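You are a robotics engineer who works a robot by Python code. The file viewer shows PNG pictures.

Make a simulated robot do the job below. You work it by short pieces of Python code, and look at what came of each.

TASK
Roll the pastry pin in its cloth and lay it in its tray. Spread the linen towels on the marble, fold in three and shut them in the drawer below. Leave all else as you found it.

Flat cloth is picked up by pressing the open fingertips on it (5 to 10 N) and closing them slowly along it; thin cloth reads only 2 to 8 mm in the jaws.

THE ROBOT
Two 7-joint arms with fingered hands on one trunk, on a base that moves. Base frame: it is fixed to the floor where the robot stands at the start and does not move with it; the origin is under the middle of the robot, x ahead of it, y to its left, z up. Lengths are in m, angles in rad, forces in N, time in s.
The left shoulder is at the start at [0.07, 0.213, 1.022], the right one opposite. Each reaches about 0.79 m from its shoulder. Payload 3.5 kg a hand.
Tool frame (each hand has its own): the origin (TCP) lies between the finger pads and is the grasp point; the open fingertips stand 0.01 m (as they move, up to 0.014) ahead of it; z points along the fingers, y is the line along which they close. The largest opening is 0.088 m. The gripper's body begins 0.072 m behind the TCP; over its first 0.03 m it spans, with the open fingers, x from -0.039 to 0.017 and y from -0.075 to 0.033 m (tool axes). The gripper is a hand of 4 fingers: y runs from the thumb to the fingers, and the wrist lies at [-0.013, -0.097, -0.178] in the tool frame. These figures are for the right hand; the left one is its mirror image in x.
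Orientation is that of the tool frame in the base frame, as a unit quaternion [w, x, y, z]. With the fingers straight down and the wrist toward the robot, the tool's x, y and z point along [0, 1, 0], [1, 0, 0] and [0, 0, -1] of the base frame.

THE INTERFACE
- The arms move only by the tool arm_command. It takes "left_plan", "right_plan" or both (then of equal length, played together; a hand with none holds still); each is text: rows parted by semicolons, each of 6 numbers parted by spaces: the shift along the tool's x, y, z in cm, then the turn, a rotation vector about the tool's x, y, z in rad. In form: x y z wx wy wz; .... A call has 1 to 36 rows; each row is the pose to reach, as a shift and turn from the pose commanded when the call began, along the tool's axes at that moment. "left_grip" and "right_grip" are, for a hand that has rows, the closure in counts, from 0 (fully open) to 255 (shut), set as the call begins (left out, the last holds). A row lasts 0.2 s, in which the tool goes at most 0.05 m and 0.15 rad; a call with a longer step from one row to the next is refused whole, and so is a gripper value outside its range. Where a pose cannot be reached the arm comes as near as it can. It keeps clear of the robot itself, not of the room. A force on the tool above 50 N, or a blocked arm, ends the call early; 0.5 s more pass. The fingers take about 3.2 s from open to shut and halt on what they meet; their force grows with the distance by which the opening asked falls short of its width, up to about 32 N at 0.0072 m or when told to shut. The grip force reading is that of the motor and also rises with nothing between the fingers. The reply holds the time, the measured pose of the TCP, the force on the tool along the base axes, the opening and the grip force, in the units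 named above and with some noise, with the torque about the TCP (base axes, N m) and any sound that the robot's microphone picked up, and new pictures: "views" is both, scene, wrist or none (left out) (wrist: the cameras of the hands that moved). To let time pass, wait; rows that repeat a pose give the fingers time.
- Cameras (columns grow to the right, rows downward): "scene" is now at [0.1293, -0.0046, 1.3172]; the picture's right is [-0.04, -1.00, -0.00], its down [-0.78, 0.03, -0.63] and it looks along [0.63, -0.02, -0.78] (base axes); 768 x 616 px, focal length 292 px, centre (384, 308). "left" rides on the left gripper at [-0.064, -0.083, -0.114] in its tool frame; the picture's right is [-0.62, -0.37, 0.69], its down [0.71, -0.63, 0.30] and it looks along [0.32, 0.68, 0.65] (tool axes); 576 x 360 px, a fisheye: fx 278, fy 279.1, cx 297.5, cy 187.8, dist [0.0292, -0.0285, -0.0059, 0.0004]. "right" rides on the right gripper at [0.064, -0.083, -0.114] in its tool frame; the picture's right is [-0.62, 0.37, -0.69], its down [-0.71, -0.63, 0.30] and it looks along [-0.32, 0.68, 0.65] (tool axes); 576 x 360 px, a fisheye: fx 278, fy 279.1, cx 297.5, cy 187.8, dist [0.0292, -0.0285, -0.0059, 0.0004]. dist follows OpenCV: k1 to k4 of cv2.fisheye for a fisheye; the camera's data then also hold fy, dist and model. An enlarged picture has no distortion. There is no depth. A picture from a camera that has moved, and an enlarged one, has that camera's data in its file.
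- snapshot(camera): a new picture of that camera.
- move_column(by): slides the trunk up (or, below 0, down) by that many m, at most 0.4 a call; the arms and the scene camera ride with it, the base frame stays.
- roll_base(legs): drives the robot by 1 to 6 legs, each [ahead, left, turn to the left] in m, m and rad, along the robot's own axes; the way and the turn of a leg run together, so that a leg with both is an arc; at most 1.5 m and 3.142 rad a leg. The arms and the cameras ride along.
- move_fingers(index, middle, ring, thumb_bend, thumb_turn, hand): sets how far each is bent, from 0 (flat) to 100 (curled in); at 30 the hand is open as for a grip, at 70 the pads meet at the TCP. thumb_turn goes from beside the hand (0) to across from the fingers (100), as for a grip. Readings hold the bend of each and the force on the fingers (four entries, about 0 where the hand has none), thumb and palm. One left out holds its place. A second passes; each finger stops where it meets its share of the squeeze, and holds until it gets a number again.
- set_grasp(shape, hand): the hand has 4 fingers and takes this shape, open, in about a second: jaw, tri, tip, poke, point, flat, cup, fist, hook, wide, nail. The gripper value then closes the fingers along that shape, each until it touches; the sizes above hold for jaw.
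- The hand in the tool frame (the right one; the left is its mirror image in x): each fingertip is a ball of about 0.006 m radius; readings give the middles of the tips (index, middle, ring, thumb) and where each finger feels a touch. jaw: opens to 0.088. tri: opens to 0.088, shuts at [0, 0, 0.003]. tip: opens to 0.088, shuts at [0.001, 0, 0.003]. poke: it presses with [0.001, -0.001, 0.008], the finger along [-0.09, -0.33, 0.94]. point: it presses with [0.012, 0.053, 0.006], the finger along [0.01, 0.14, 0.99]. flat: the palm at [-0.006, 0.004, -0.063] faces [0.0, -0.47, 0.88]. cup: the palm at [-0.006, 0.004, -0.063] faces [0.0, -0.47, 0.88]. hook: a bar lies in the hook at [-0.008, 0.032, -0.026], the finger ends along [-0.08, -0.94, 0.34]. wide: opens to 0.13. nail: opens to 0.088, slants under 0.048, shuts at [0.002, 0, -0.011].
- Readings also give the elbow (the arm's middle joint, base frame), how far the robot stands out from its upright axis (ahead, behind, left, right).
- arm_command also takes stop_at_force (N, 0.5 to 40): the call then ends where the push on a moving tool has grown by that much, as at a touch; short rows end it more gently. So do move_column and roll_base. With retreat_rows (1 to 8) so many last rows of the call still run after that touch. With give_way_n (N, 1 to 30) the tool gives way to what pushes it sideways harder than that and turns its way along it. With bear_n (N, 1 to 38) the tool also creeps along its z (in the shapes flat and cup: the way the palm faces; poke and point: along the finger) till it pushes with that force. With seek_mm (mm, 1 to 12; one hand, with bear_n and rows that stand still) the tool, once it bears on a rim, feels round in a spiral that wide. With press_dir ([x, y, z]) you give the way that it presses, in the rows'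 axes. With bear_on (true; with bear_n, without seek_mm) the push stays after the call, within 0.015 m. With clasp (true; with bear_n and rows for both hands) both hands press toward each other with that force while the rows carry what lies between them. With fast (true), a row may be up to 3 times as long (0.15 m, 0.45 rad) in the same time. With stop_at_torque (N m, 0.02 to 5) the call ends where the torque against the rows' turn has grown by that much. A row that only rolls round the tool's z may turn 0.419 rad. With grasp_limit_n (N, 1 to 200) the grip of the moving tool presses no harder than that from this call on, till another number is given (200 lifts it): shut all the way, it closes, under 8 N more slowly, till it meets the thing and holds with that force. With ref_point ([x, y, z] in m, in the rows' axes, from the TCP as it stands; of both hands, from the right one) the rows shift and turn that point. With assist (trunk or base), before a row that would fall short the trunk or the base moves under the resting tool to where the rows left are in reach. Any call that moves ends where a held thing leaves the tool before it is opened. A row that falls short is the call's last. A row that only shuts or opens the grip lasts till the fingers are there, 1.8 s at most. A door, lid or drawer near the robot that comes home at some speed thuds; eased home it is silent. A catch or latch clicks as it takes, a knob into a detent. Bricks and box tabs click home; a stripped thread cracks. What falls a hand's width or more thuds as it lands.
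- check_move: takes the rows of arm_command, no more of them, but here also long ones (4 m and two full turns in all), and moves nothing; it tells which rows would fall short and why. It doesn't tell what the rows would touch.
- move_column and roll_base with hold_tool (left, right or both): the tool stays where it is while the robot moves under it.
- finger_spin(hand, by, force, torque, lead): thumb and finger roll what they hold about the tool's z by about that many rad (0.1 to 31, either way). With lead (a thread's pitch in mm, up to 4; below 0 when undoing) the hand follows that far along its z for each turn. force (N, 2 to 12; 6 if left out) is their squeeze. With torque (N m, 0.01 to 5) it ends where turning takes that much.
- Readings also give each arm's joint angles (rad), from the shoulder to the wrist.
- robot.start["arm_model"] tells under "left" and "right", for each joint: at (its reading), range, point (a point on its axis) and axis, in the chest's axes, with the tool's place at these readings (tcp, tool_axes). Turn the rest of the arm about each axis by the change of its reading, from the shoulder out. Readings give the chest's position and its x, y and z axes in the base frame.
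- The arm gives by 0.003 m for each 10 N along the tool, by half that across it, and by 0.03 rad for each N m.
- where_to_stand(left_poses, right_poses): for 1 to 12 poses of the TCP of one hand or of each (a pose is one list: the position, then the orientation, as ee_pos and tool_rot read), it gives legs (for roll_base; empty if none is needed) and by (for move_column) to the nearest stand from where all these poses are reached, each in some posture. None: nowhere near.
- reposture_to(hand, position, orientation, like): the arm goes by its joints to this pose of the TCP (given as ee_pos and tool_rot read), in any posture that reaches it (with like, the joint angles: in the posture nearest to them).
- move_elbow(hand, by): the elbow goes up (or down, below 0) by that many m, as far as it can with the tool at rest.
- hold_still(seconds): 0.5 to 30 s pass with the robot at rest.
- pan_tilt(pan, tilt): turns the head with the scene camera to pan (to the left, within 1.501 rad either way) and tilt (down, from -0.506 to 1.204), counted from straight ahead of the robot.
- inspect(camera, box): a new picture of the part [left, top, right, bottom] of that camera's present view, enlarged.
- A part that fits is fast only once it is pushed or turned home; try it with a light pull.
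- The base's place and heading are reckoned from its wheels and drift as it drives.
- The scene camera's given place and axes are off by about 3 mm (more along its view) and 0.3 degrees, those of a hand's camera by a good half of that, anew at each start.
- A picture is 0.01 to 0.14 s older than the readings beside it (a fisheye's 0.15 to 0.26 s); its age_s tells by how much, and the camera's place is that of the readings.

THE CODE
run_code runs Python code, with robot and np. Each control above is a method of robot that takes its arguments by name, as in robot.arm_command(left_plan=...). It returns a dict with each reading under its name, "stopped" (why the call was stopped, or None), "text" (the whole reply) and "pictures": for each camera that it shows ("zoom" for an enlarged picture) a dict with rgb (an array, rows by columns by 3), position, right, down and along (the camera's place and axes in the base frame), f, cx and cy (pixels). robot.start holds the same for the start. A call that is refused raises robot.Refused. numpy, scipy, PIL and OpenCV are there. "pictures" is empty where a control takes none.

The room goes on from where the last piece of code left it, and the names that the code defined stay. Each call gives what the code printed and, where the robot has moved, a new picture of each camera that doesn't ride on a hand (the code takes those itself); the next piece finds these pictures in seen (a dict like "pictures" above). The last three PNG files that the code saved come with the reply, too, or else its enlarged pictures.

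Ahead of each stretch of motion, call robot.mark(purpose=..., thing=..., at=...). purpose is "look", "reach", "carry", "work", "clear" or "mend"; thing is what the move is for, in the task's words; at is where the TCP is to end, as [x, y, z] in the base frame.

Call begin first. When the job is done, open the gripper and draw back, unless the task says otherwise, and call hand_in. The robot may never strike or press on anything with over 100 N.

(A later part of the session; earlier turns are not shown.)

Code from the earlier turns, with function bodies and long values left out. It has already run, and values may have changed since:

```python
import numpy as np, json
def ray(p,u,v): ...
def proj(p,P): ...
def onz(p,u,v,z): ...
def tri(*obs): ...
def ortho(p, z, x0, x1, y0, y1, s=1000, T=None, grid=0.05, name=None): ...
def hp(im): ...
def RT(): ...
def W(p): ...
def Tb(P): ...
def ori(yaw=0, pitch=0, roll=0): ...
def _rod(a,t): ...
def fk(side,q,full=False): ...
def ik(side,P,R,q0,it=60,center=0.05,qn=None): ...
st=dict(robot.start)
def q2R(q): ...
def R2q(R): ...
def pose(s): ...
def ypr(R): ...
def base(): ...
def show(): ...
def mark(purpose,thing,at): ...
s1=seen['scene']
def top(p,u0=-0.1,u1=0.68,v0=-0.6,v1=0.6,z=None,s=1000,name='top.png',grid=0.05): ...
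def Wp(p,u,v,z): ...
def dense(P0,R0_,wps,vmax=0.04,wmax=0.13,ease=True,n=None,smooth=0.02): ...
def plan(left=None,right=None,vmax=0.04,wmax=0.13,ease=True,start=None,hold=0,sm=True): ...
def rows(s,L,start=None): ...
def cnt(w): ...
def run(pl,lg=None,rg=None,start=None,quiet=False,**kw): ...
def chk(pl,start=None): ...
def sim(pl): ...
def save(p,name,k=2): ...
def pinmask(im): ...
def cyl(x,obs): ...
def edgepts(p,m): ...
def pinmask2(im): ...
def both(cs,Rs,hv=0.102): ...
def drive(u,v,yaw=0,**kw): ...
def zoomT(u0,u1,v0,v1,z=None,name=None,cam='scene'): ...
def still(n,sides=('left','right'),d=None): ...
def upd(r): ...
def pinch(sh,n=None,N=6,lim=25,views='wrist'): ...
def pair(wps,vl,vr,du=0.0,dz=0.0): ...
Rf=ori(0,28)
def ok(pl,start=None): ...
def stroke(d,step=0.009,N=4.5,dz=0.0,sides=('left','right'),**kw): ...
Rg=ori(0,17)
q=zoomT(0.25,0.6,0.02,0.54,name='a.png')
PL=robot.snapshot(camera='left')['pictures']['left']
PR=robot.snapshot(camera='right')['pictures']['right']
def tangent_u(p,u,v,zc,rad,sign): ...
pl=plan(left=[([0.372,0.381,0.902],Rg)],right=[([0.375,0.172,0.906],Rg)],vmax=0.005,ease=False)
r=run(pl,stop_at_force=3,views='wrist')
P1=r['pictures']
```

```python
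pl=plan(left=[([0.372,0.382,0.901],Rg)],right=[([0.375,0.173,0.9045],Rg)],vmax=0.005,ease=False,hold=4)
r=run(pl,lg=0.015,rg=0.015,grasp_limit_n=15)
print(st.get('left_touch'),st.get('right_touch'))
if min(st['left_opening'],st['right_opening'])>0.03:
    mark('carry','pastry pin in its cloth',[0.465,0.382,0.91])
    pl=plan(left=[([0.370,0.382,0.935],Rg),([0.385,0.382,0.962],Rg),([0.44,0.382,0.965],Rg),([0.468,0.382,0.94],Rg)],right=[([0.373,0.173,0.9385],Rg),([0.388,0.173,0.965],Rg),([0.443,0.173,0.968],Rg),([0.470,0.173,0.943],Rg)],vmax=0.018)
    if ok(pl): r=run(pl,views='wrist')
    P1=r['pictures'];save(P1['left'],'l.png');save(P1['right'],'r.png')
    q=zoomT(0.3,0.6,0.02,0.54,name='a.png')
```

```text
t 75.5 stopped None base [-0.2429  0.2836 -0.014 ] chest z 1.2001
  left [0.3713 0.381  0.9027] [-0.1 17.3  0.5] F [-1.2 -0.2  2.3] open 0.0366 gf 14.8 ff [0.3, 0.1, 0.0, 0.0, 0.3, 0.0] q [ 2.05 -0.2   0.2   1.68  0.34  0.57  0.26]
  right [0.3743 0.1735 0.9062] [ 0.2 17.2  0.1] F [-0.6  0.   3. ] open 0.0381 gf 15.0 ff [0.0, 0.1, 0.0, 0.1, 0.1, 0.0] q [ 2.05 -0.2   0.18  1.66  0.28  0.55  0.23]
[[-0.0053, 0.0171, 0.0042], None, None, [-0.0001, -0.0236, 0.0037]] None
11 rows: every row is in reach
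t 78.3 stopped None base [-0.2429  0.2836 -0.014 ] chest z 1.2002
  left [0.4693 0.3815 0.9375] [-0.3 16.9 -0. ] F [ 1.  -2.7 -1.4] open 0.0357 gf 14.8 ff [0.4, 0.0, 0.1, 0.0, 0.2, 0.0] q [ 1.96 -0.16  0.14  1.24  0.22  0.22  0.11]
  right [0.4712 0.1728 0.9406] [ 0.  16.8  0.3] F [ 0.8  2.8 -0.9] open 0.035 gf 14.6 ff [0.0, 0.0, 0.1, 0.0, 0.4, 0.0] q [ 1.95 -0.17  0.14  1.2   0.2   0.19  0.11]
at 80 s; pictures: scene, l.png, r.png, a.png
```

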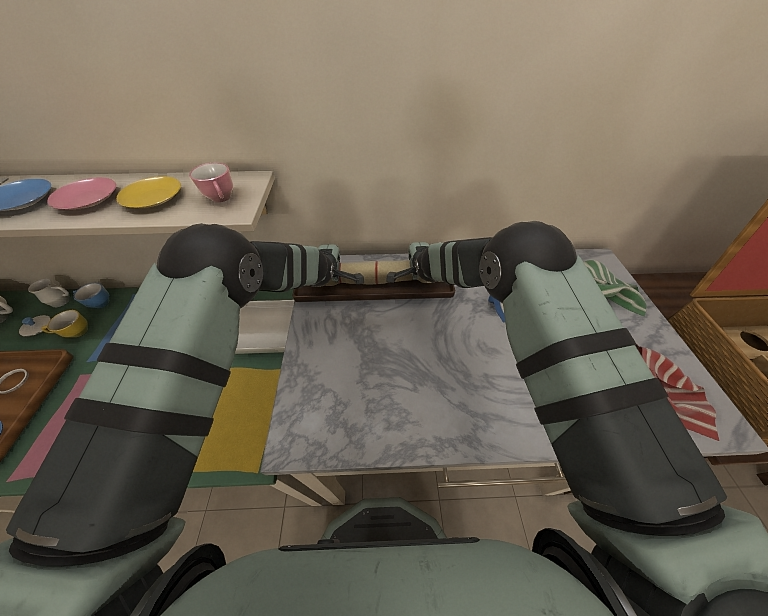

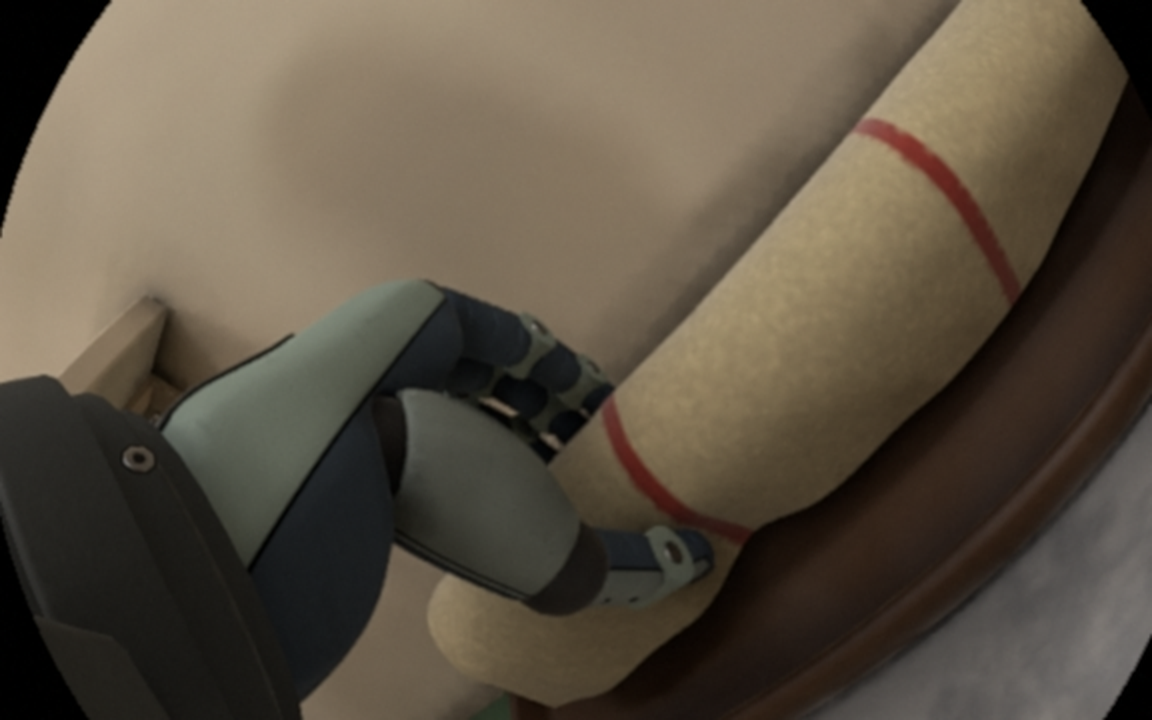

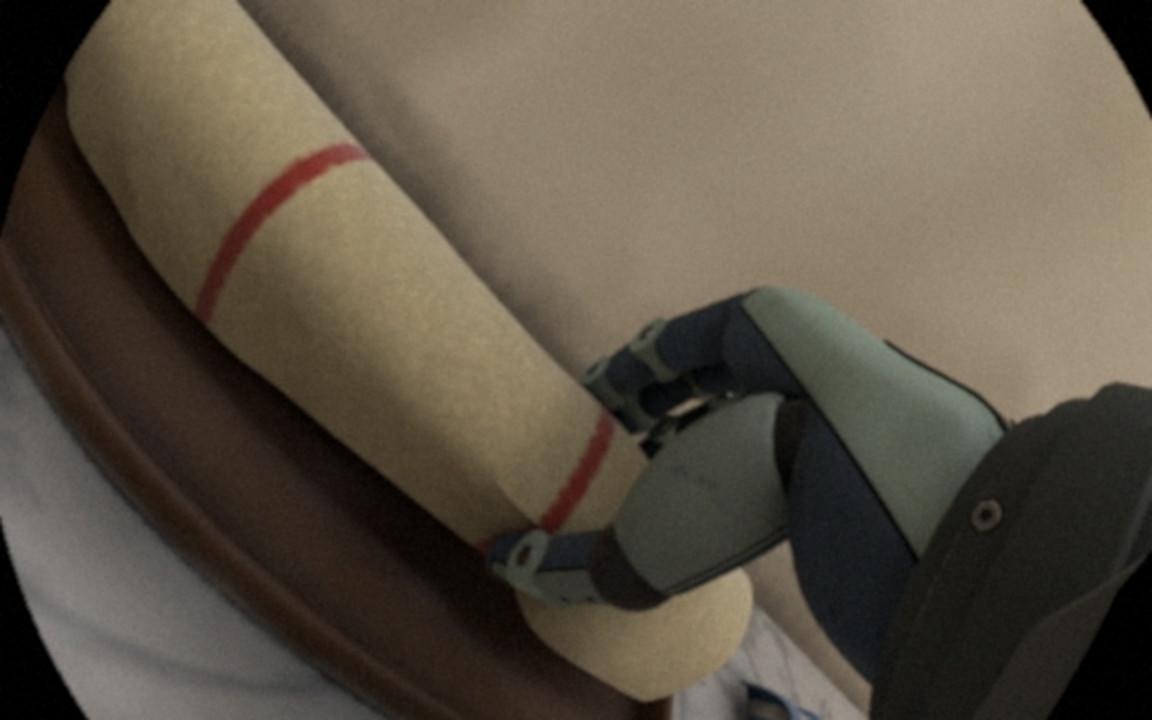

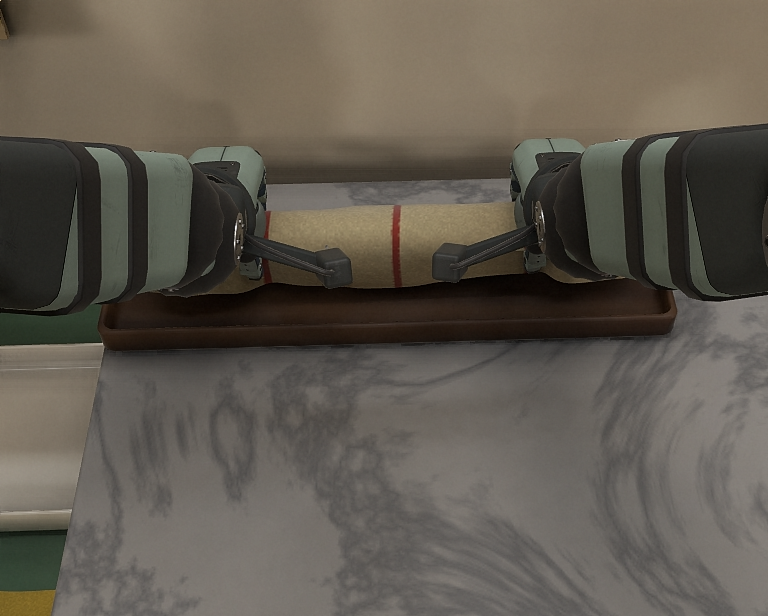

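```python
def lr(ws,vl,vr,du=0.002,dz=0.003): return dict(left=[([u-du,vl,z-dz],R) for u,z,R in ws],right=[([u,vr,z],R) for u,z,R in ws])
pl=plan(**lr([(0.489,0.934,Rg),(0.484,0.925,Rg),(0.468,0.917,Rg)],0.381,0.174),vmax=0.007,ease=False,sm=False)
if ok(pl): r=run(pl,quiet=True)
pl=plan(**lr([(0.463,0.903,Rg)],0.381,0.174),vmax=0.003,ease=False)
r=run(pl,stop_at_force=3,views='wrist')
P1=r['pictures'];save(P1['left'],'l.png');save(P1['right'],'r.png')
q=zoomT(0.3,0.6,0.02,0.54,name='a.png')
```

```text
7 rows: every row is in reach
t 85.7 stopped stopped in row 1 (left hand): the force on the tool changed by as much as was asked; the commanded pose now lies on the row's line, as far along as the tool got base [-0.2429  0.2836 -0.014 ] chest z 1.2002
  left [0.4658 0.3821 0.9119] [ 0.1 16.9 -0.3] F [ 5.1 -0.8  2.2] open 0.0352 gf 15.0 ff [0.4, 0.0, 0.0, 0.0, 0.0, 0.1] q [ 1.9  -0.16  0.14  1.22  0.22  0.26  0.12]
  right [0.4673 0.1742 0.9155] [-0.  16.6 -0.2] F [1.7 0.2 0. ] open 0.0345 gf 14.7 ff [0.1, 0.0, 0.0, 0.1, 0.5, 0.1] q [ 1.89 -0.18  0.13  1.18  0.21  0.23  0.11]
  off left [0.0048 0.0011 0.0119]
  off right [0.0043 0.0002 0.0125]
at 87 s; pictures: scene, l.png, r.png, a.png
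```

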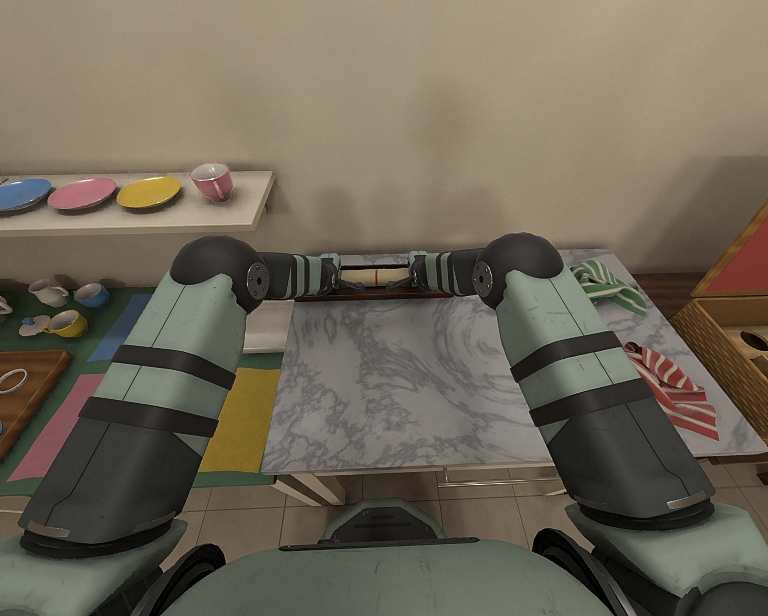

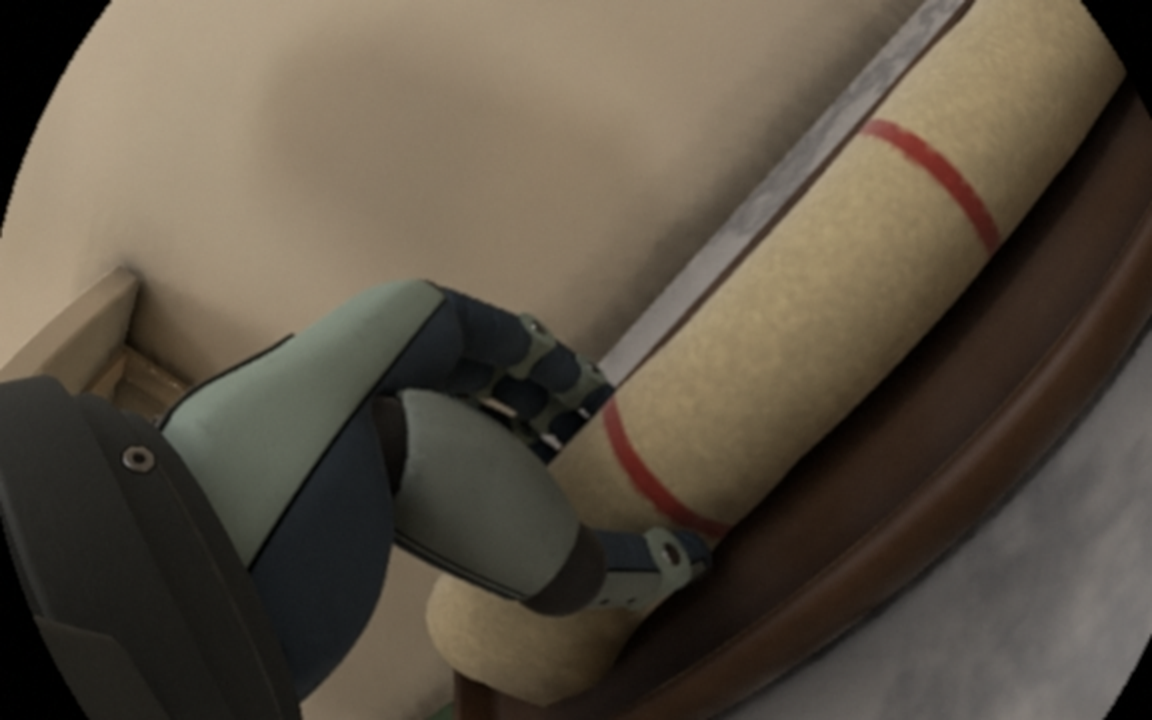

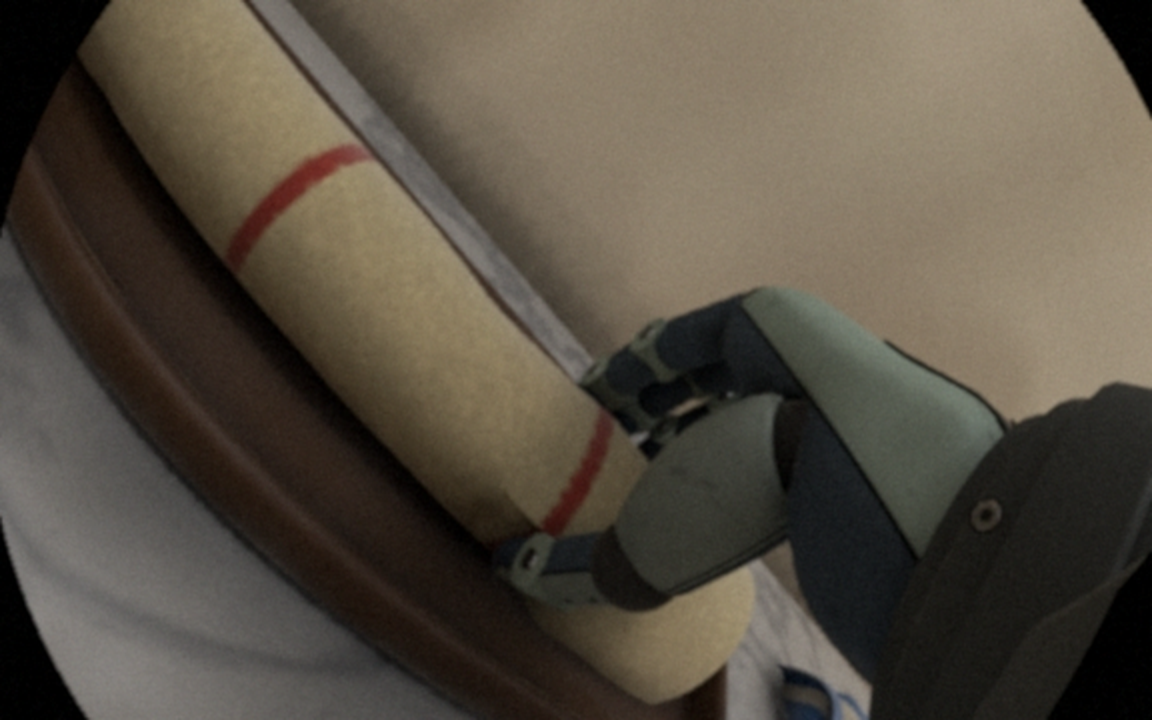

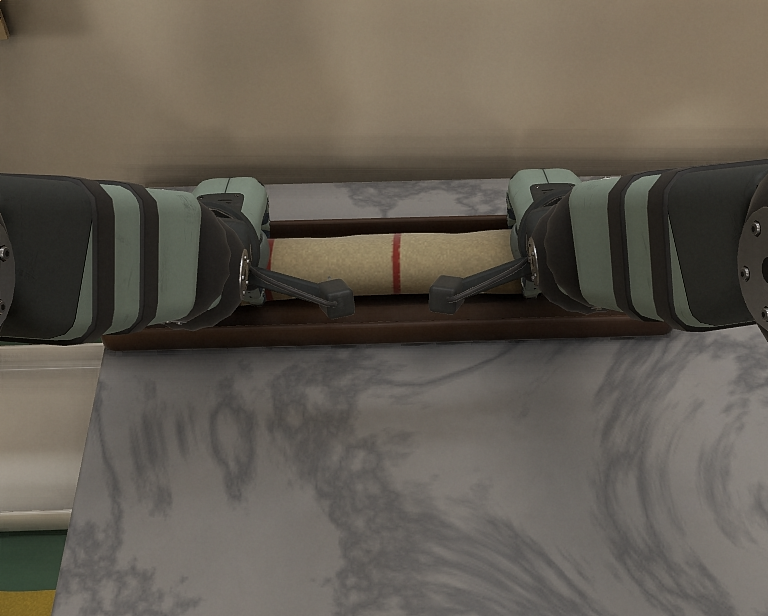

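```python
mark('clear','pastry pin in its cloth',[0.22,0.50,1.02])
pL,pR=pose('left')[0],pose('right')[0]
pl={'left':[(pL+[0.001,0,0],Rg)]*3,'right':[(pR+[0.001,0,-0.001],Rg)]*3}
r=run(pl,lg=0.055,rg=0.055,quiet=True)
pl=plan(left=[([0.463,0.382,0.955],Rg),([0.38,0.40,1.0],ori(-5,10)),([0.22,0.49,1.02],ori(-20,0))],right=[([0.465,0.174,0.958],Rg),([0.38,0.15,1.0],ori(5,10)),([0.22,0.05,1.02],ori(20,0))],vmax=0.04)
if ok(pl): r=run(pl)
q=zoomT(0.35,0.6,0.02,0.54,name='a.png')
```

```text
10 rows: every row is in reach
t 91.2 stopped None base [-0.2429  0.2836 -0.014 ] chest z 1.2
  left [0.2196 0.49   1.0214] [-19.9  -0.3   0. ] F [-0.3 -0.1 -0.1] open 0.0575 gf 0.0 ff [0.1, 0.0, 0.0, 0.0, 0.0, 0.0] q [ 2.72  0.22 -0.11  2.26 -0.18  0.13 -0.54]
  right [0.2193 0.0515 1.0214] [19.8 -0.2  0.1] F [-0.1 -0.3  0.1] open 0.0556 gf 0.0 ff [0.0, 0.0, 0.0, 0.0, 0.1, 0.1] q [ 2.7   0.22 -0.16  2.23 -0.24  0.09 -0.59]
at 91 s; pictures: scene, a.png
```

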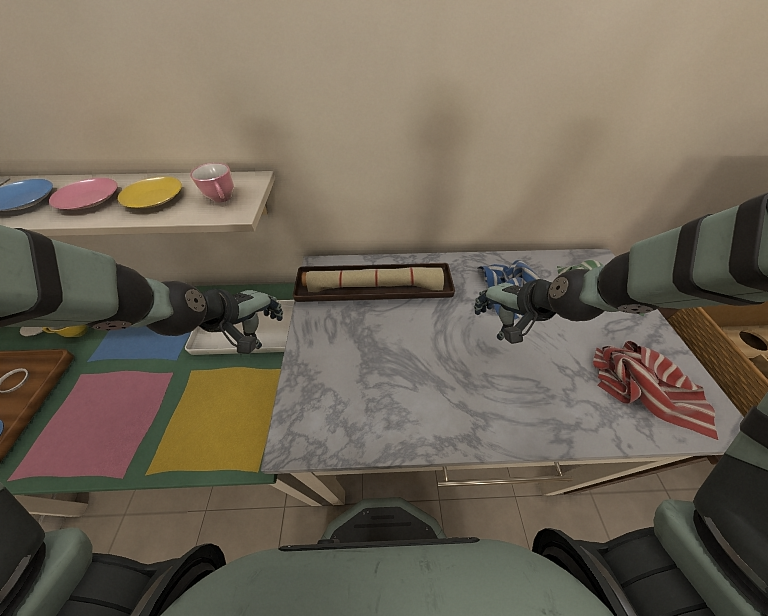

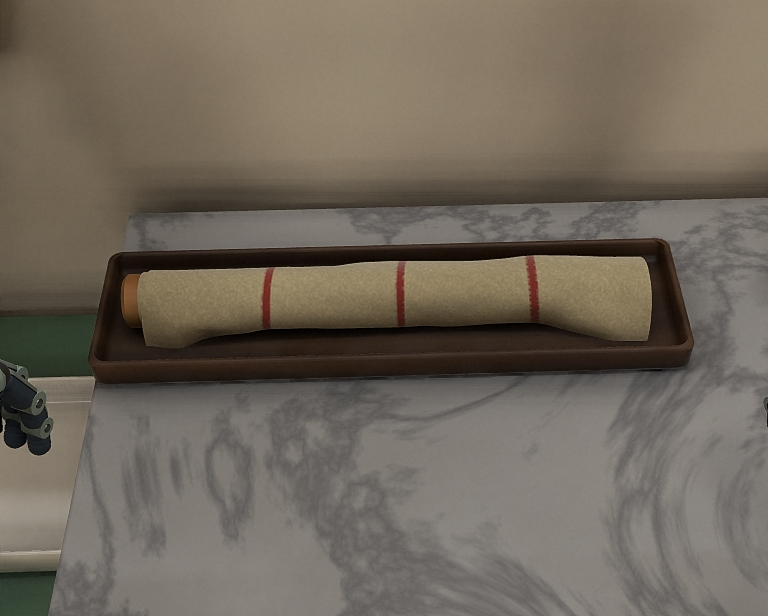

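```python
for n,(u,v) in dict(pinL=(123,301),clothL=(140,300),clothR=(652,285),s1=(267,298),s2=(401,293),s3=(533,289)).items(): print(n,Wp(q,u,v,0.908))
for n,(u,v) in dict(trayNL=(90,360),trayNR=(692,345),FL=(112,254),FR=(666,240)).items(): print(n,Wp(q,u,v,0.906))
q1=zoomT(0.42,0.52,0.40,0.52,name='a.png');q2=zoomT(0.42,0.52,0.04,0.16,name='b.png')
save(robot.snapshot(camera='left')['pictures']['left'],'l.png')
```

```text
pinL [0.4743 0.4785 0.908 ]
clothL [0.4747 0.4659 0.908 ]
clothR [0.4717 0.0779 0.908 ]
s1 [0.4721 0.3705 0.908 ]
s2 [0.4725 0.2693 0.908 ]
s3 [0.4718 0.169  0.908 ]
trayNL [0.4177 0.4955 0.906 ]
trayNR [0.4109 0.0591 0.906 ]
FL [0.5284 0.4944 0.906 ]
FR [0.5231 0.0572 0.906 ]
at 91 s; pictures: a.png, b.png, l.png
```

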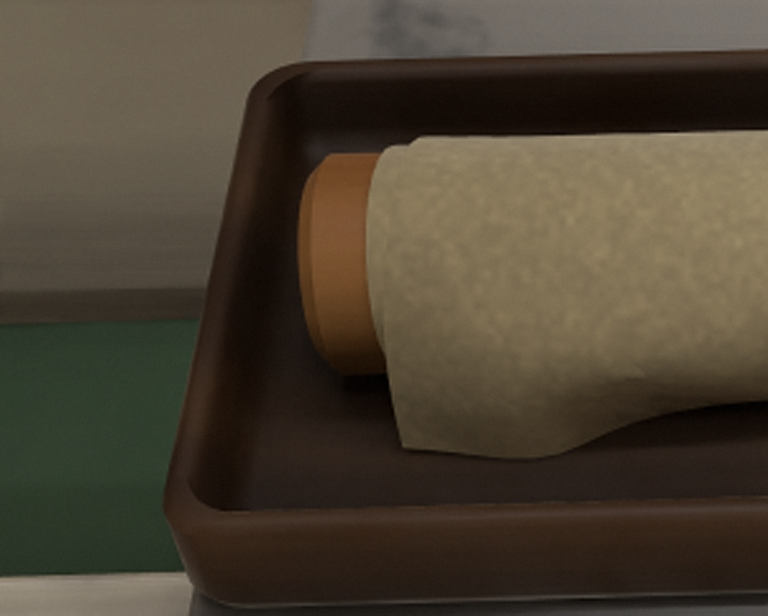

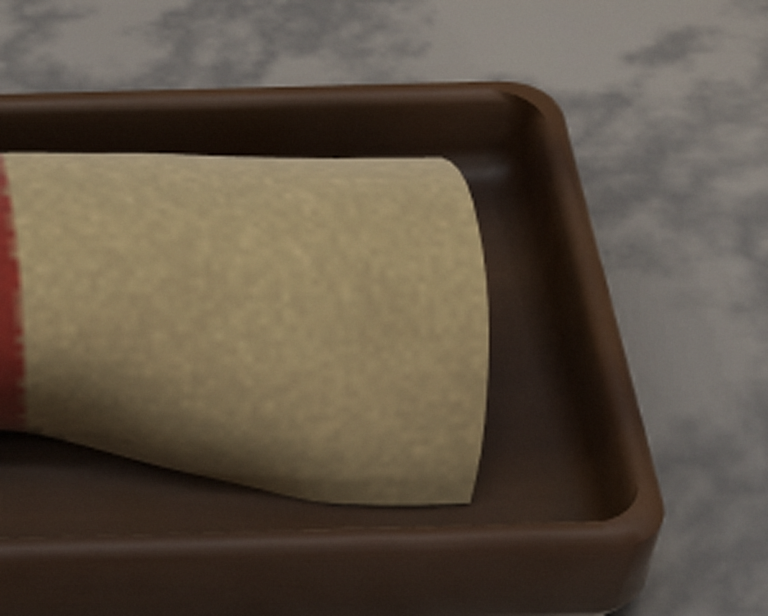

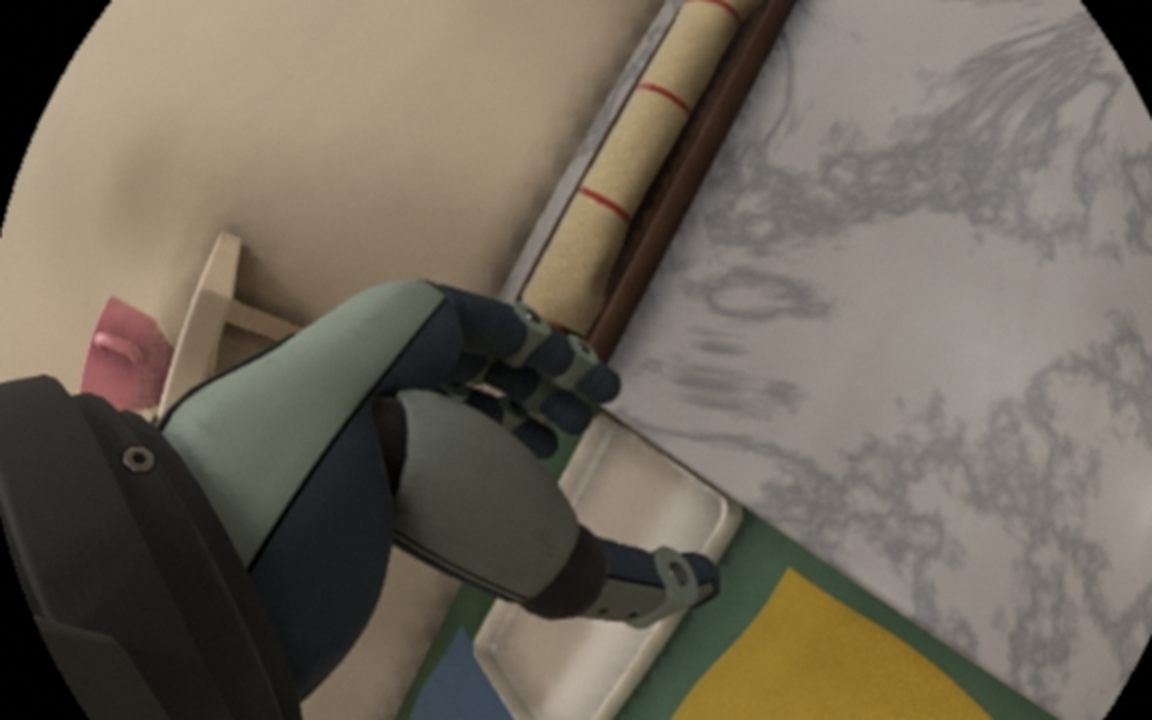

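```python
sN=robot.snapshot(camera='scene')['pictures']['scene']
X,e=tri((s1,329,143),(sN,252,223));print('shelf front corner top',Tb(X),e)
Rp=ori(0,20,-25)
def tcp_for(tip,R,off): return np.array(tip)-R@np.array(off)
offL=[-0.004,0,0.003]
pl=plan(left=[(tcp_for([0.40,0.50,0.98],Rp,offL),Rp),(tcp_for([0.467,0.503,0.94],Rp,offL),Rp)],vmax=0.035)
sim(pl)
print('wrist',pl['left'][-1][0]+Rp@[0.013,-0.097,-0.178],'cam',pl['left'][-1][0]+Rp@[-0.064,-0.083,-0.114])
mark('mend','pastry pin in its cloth',[0.467,0.47,0.916])
if ok(pl): r=run(pl,lg=0.0,views='wrist');PL=r['pictures']['left'];save(PL,'l.png')
q1=zoomT(0.40,0.55,0.38,0.54,name='a.png')
```

```text
shelf front corner top [0.3619 0.4965 1.1732] [0.0022, 0.0022]
left maxerr 0.0 minmargin 0.3 q end [ 1.89  0.38  0.16  1.24 -0.33  0.24 -0.12] elbow [0.1038 0.5961 1.2589]
wrist [0.3139 0.5763 1.0569] cam [0.349  0.4831 1.0393]
10 rows: every row is in reach
t 93.8 stopped None base [-0.2429  0.2836 -0.014 ] chest z 1.2002
  left [0.4664 0.5082 0.9399] [  0.   19.7 -25.2] F [-0.4 -0.2 -0.4] open 0.0 gf 11.1 ff [0.1, 0.0, 0.0, 0.0, 0.1, 0.1] q [ 1.9   0.39  0.16  1.25 -0.34  0.24 -0.12]
  right [0.2193 0.0519 1.0215] [19.8 -0.2  0.1] F [-0.  -0.2 -0.1] open 0.0556 gf 0.1 ff [0.0, 0.0, 0.1, 0.0, 0.0, 0.0] q [ 2.71  0.22 -0.17  2.24 -0.24  0.09 -0.59]
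at 94 s; pictures: scene, l.png, a.png
```

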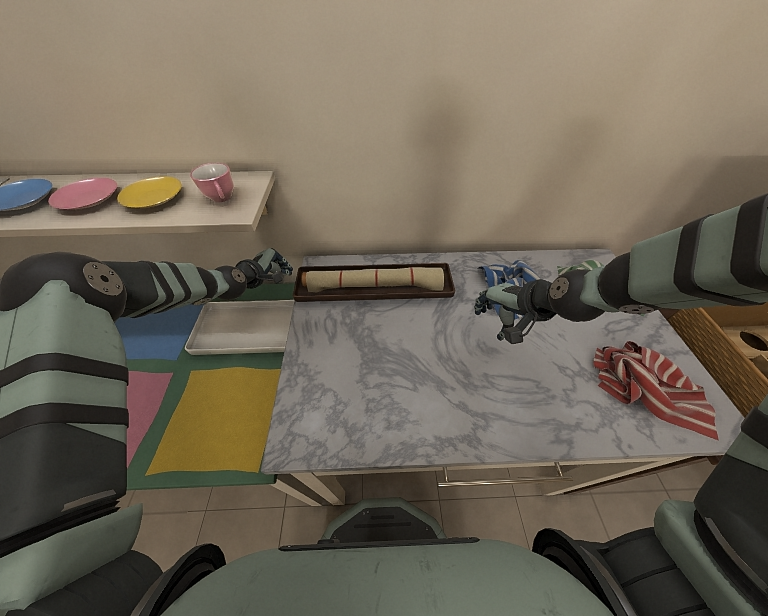

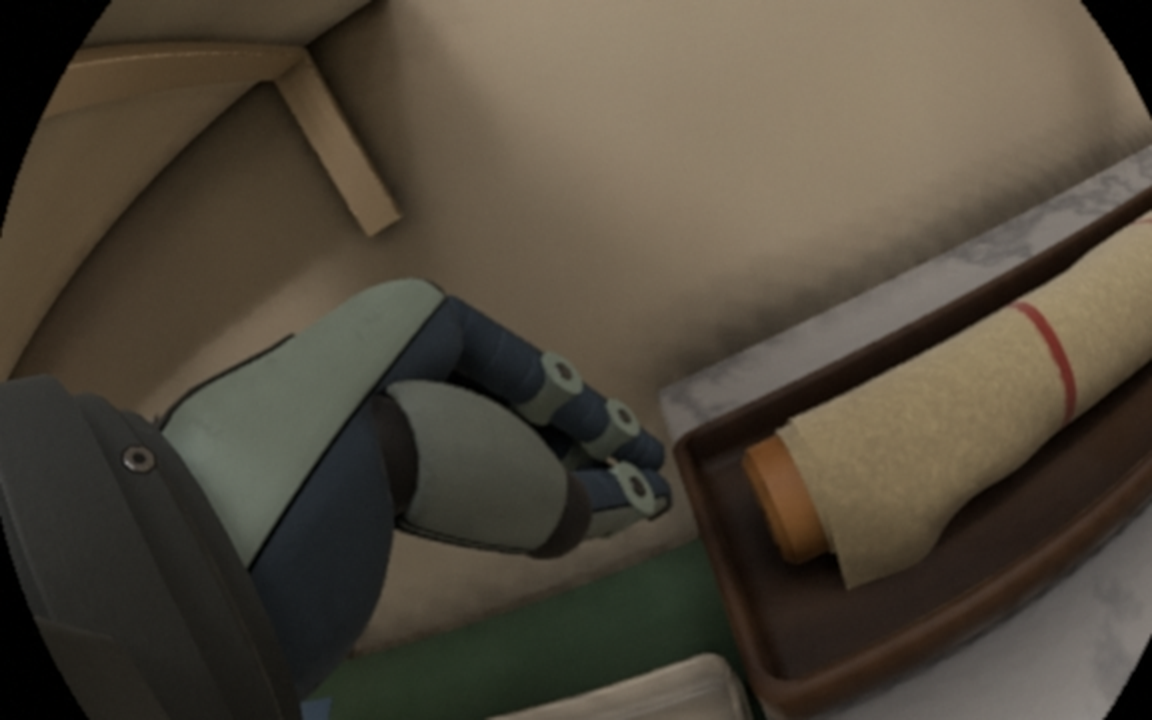

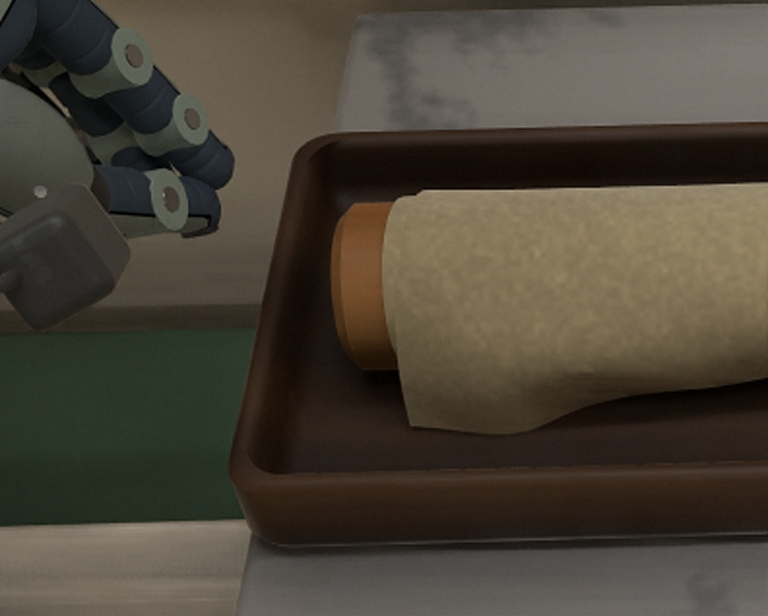

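```python
e_=Wp(PL,767/2,507/2,0.9085);print('pin end',e_, 'tri',Tb(tri((PL,767/2,507/2),(q1,338,287))[0]),'rim',Wp(PL,718/2,570/2,0.903))
tips=[pose('left')[0]+pose('left')[1]@t for t in np.array(st['left_fingertips'])];print(np.array(tips))
```

```text
pin end [0.4624 0.4766 0.9085] tri [0.4613 0.4759 0.9156] rim [0.4525 0.4977 0.903 ]
[[0.4699 0.5028 0.9398]
 [0.4698 0.5159 0.9344]
 [0.4698 0.5288 0.9309]
 [0.4631 0.5061 0.9356]]
at 94 s; pictures: none, as the robot has not moved
```

```python
Rp=ori(0,18,-4)
pl=plan(left=[(tcp_for([0.463,0.494,0.9175],Rp,offL),Rp)],vmax=0.012,wmax=0.09)
if ok(pl): r=run(pl,quiet=True)
pl=plan(left=[(tcp_for([0.463,0.462,0.9175],Rp,offL),Rp)],vmax=0.004,ease=False)
r=run(pl,stop_at_force=7,views='wrist');PL=r['pictures']['left'];save(PL,'l.png')
q1=zoomT(0.35,0.6,0.02,0.54,name='a.png')
```

```text
6 rows: every row is in reach
t 97.6 stopped None base [-0.2429  0.2836 -0.014 ] chest z 1.2002
  left [0.4621 0.4661 0.9198] [ 0.  18.  -3.8] F [-0.2  1.2  0.1] open 0.0 gf 3.1 ff [0.0, 0.0, 0.0, 0.0, 0.1, 0.0] q [ 1.94  0.12  0.17  1.32  0.05  0.34 -0.11]
  right [0.2194 0.0516 1.0213] [19.8 -0.2  0.1] F [-0.3 -0.2 -0.1] open 0.0556 gf 0.1 ff [0.0, 0.0, 0.0, 0.0, 0.0, 0.1] q [ 2.71  0.22 -0.16  2.23 -0.24  0.09 -0.59]
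at 98 s; pictures: scene, l.png, a.png
```

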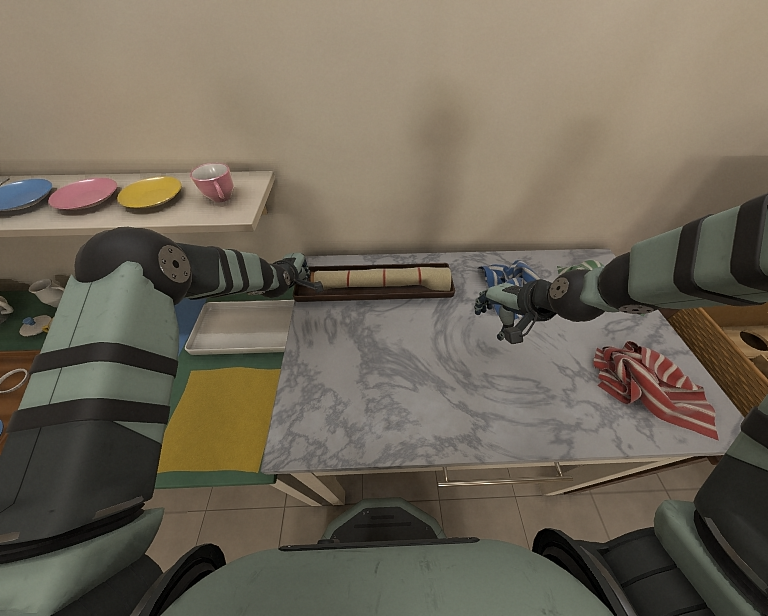

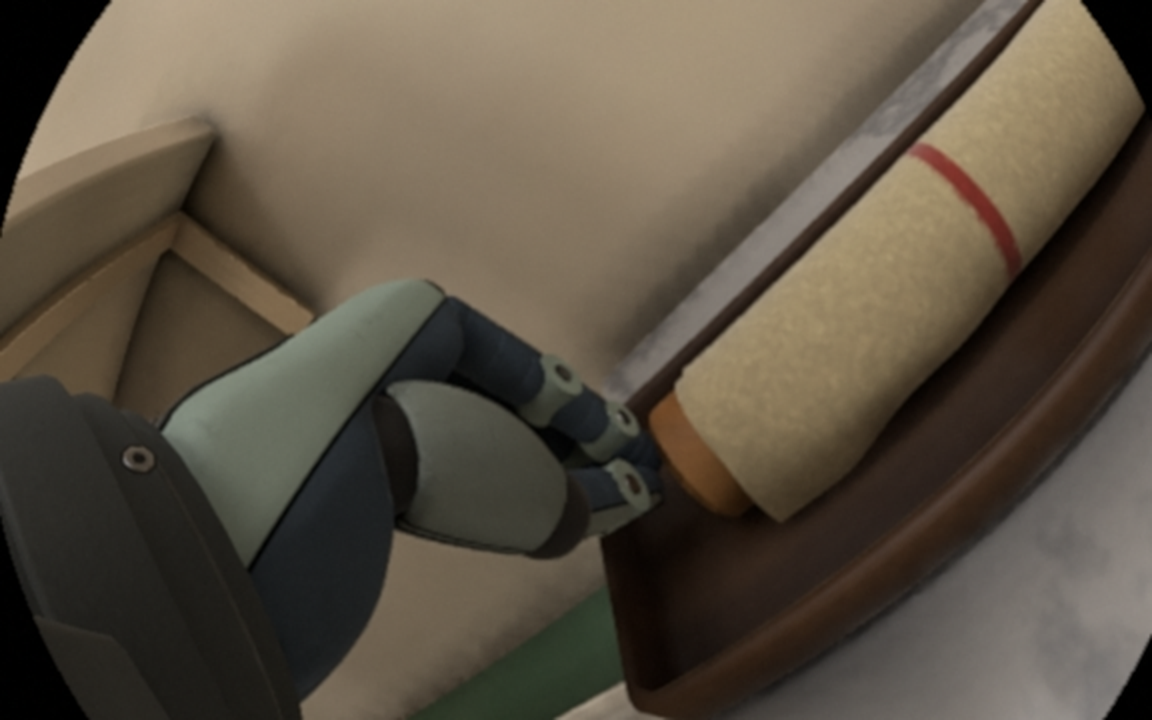

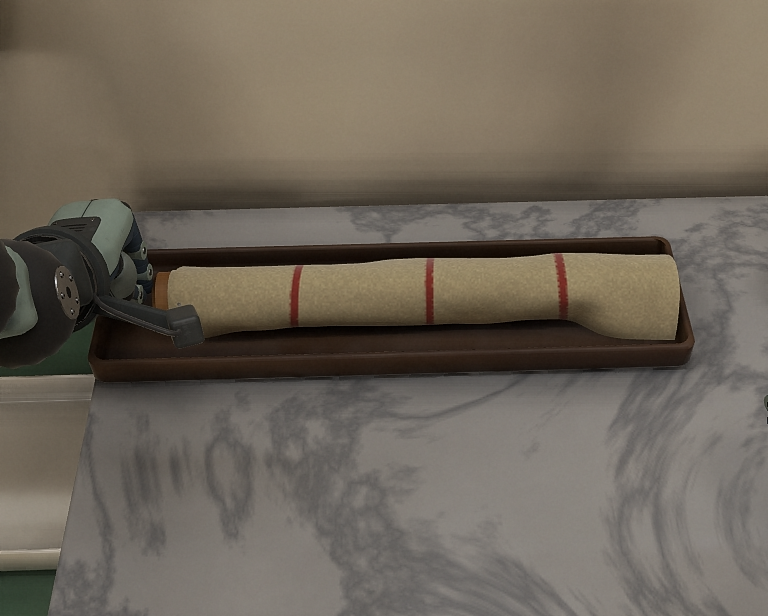

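```python
pl=plan(left=[(tcp_for([0.463,0.452,0.9175],Rp,offL),Rp)],vmax=0.003,ease=False)
r=run(pl,stop_at_force=5,views='wrist');PL=r['pictures']['left'];save(PL,'l.png')
q1=zoomT(0.35,0.6,0.02,0.54,name='a.png');q2=zoomT(0.42,0.52,0.02,0.2,name='b.png')
```

```text
t 98.9 stopped None base [-0.2429  0.2836 -0.014 ] chest z 1.2002
  left [0.4624 0.4569 0.9204] [ 0.1 17.9 -4.3] F [-0.2  0.9 -0.2] open 0.0 gf 3.2 ff [0.0, 0.1, 0.0, 0.1, 0.0, 0.0] q [ 1.94  0.11  0.18  1.32  0.06  0.34 -0.1 ]
  right [0.2194 0.0516 1.0213] [19.8 -0.2  0.1] F [ 0.  -0.1  0.2] open 0.0556 gf 0.0 ff [0.0, 0.1, 0.0, 0.0, 0.1, 0.0] q [ 2.71  0.22 -0.17  2.23 -0.24  0.09 -0.59]
at 99 s; pictures: scene, l.png, a.png, b.png
```

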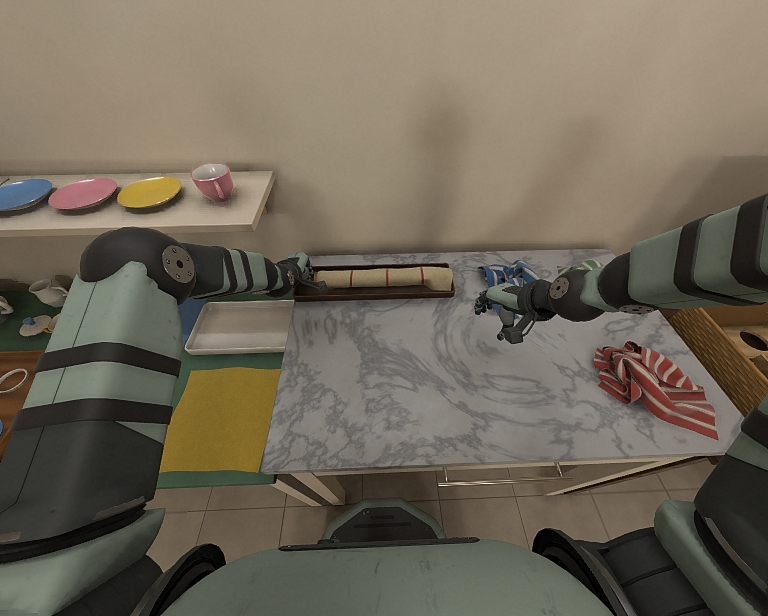

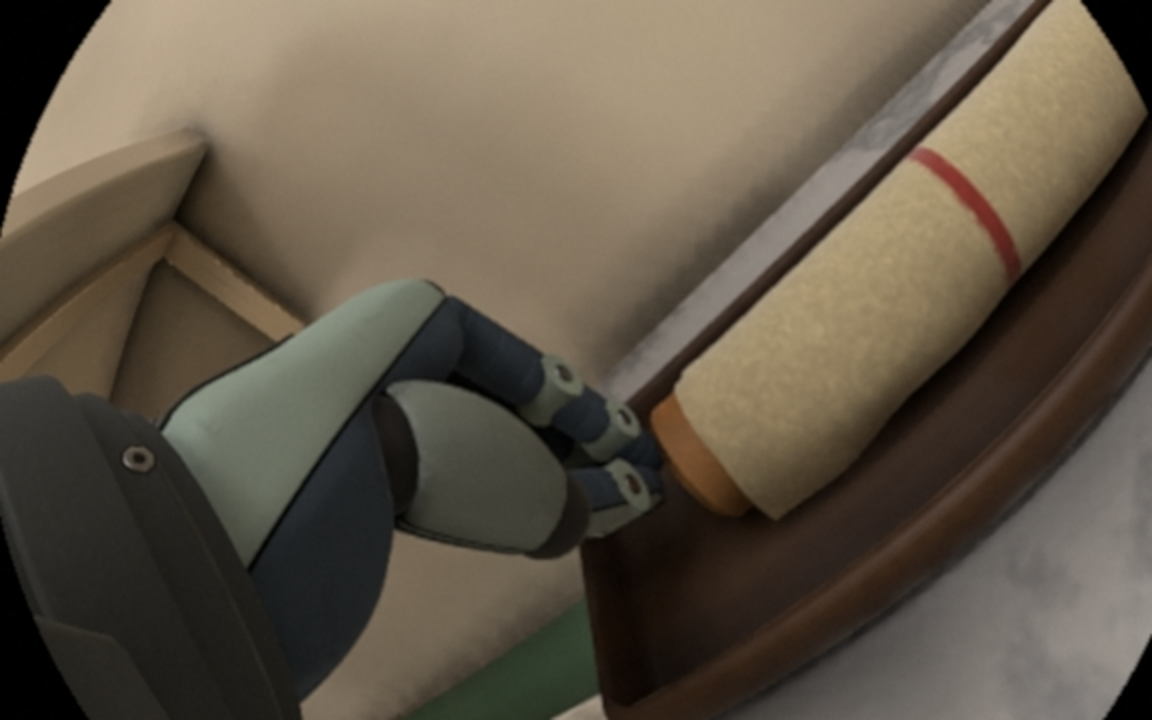

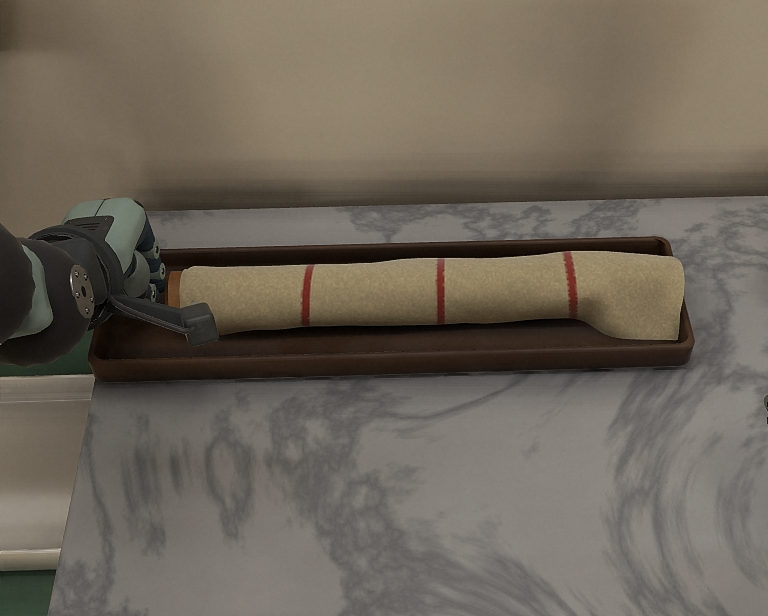

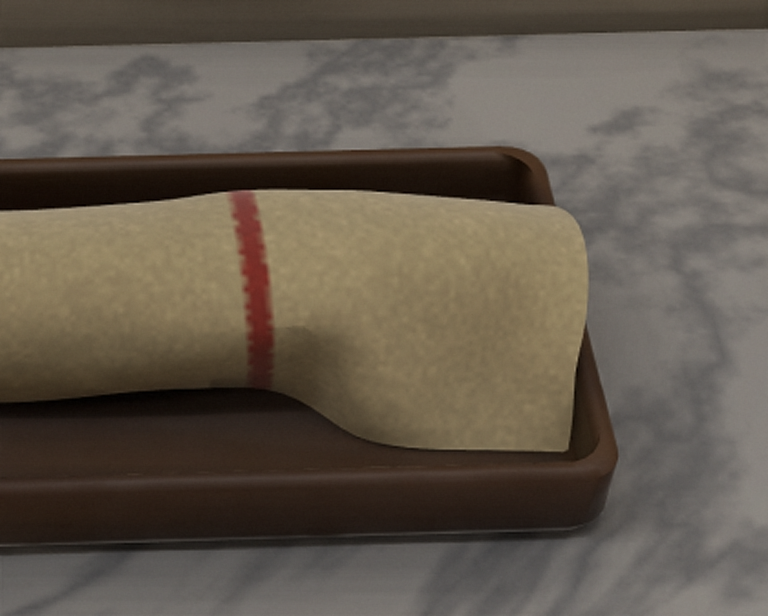

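```python
mark('clear','pastry pin in its cloth',[0.22,0.50,1.02])
pl=plan(left=[([0.46,0.468,0.935],Rp),([0.41,0.48,0.975],ori(-5,14)),([0.22,0.51,1.02],ori(-20,0))],vmax=0.04)
if ok(pl): r=run(pl,lg=0.04,quiet=True)
q1=zoomT(0.35,0.6,0.02,0.54,name='a.png')
sA=robot.snapshot(camera='scene')['pictures']['scene'];redA=zoomT(0.0,0.3,-0.48,-0.18,name='b.png')
mark('reach','linen towels',[0.2,-0.3,0.95])
r=drive(-0.27,-0.20,0.0);show();sB=r['pictures']['scene']
top(sB);
```

```text
9 rows: every row is in reach
t 104.4 stopped None base [-0.2664 -0.2149 -0.004 ] chest z 1.2001
  left [0.1911 0.0193 1.0197] [-19.7  -0.   -0.3] F [-0.2 -0.1  0.1] open 0.0389 gf 0.1 ff [0.1, 0.0, 0.0, 0.0, 0.1, 0.0] q [ 2.73  0.29 -0.15  2.25 -0.18  0.1  -0.62]
  right [ 0.1947 -0.4388  1.0215] [20.4 -0.2  0. ] F [-0.1 -0.1  0.2] open 0.0556 gf 0.1 ff [0.0, 0.1, 0.0, 0.0, 0.0, 0.0] q [ 2.7   0.22 -0.16  2.23 -0.24  0.09 -0.59]
at 104 s; pictures: scene, a.png, b.png, top.png
```

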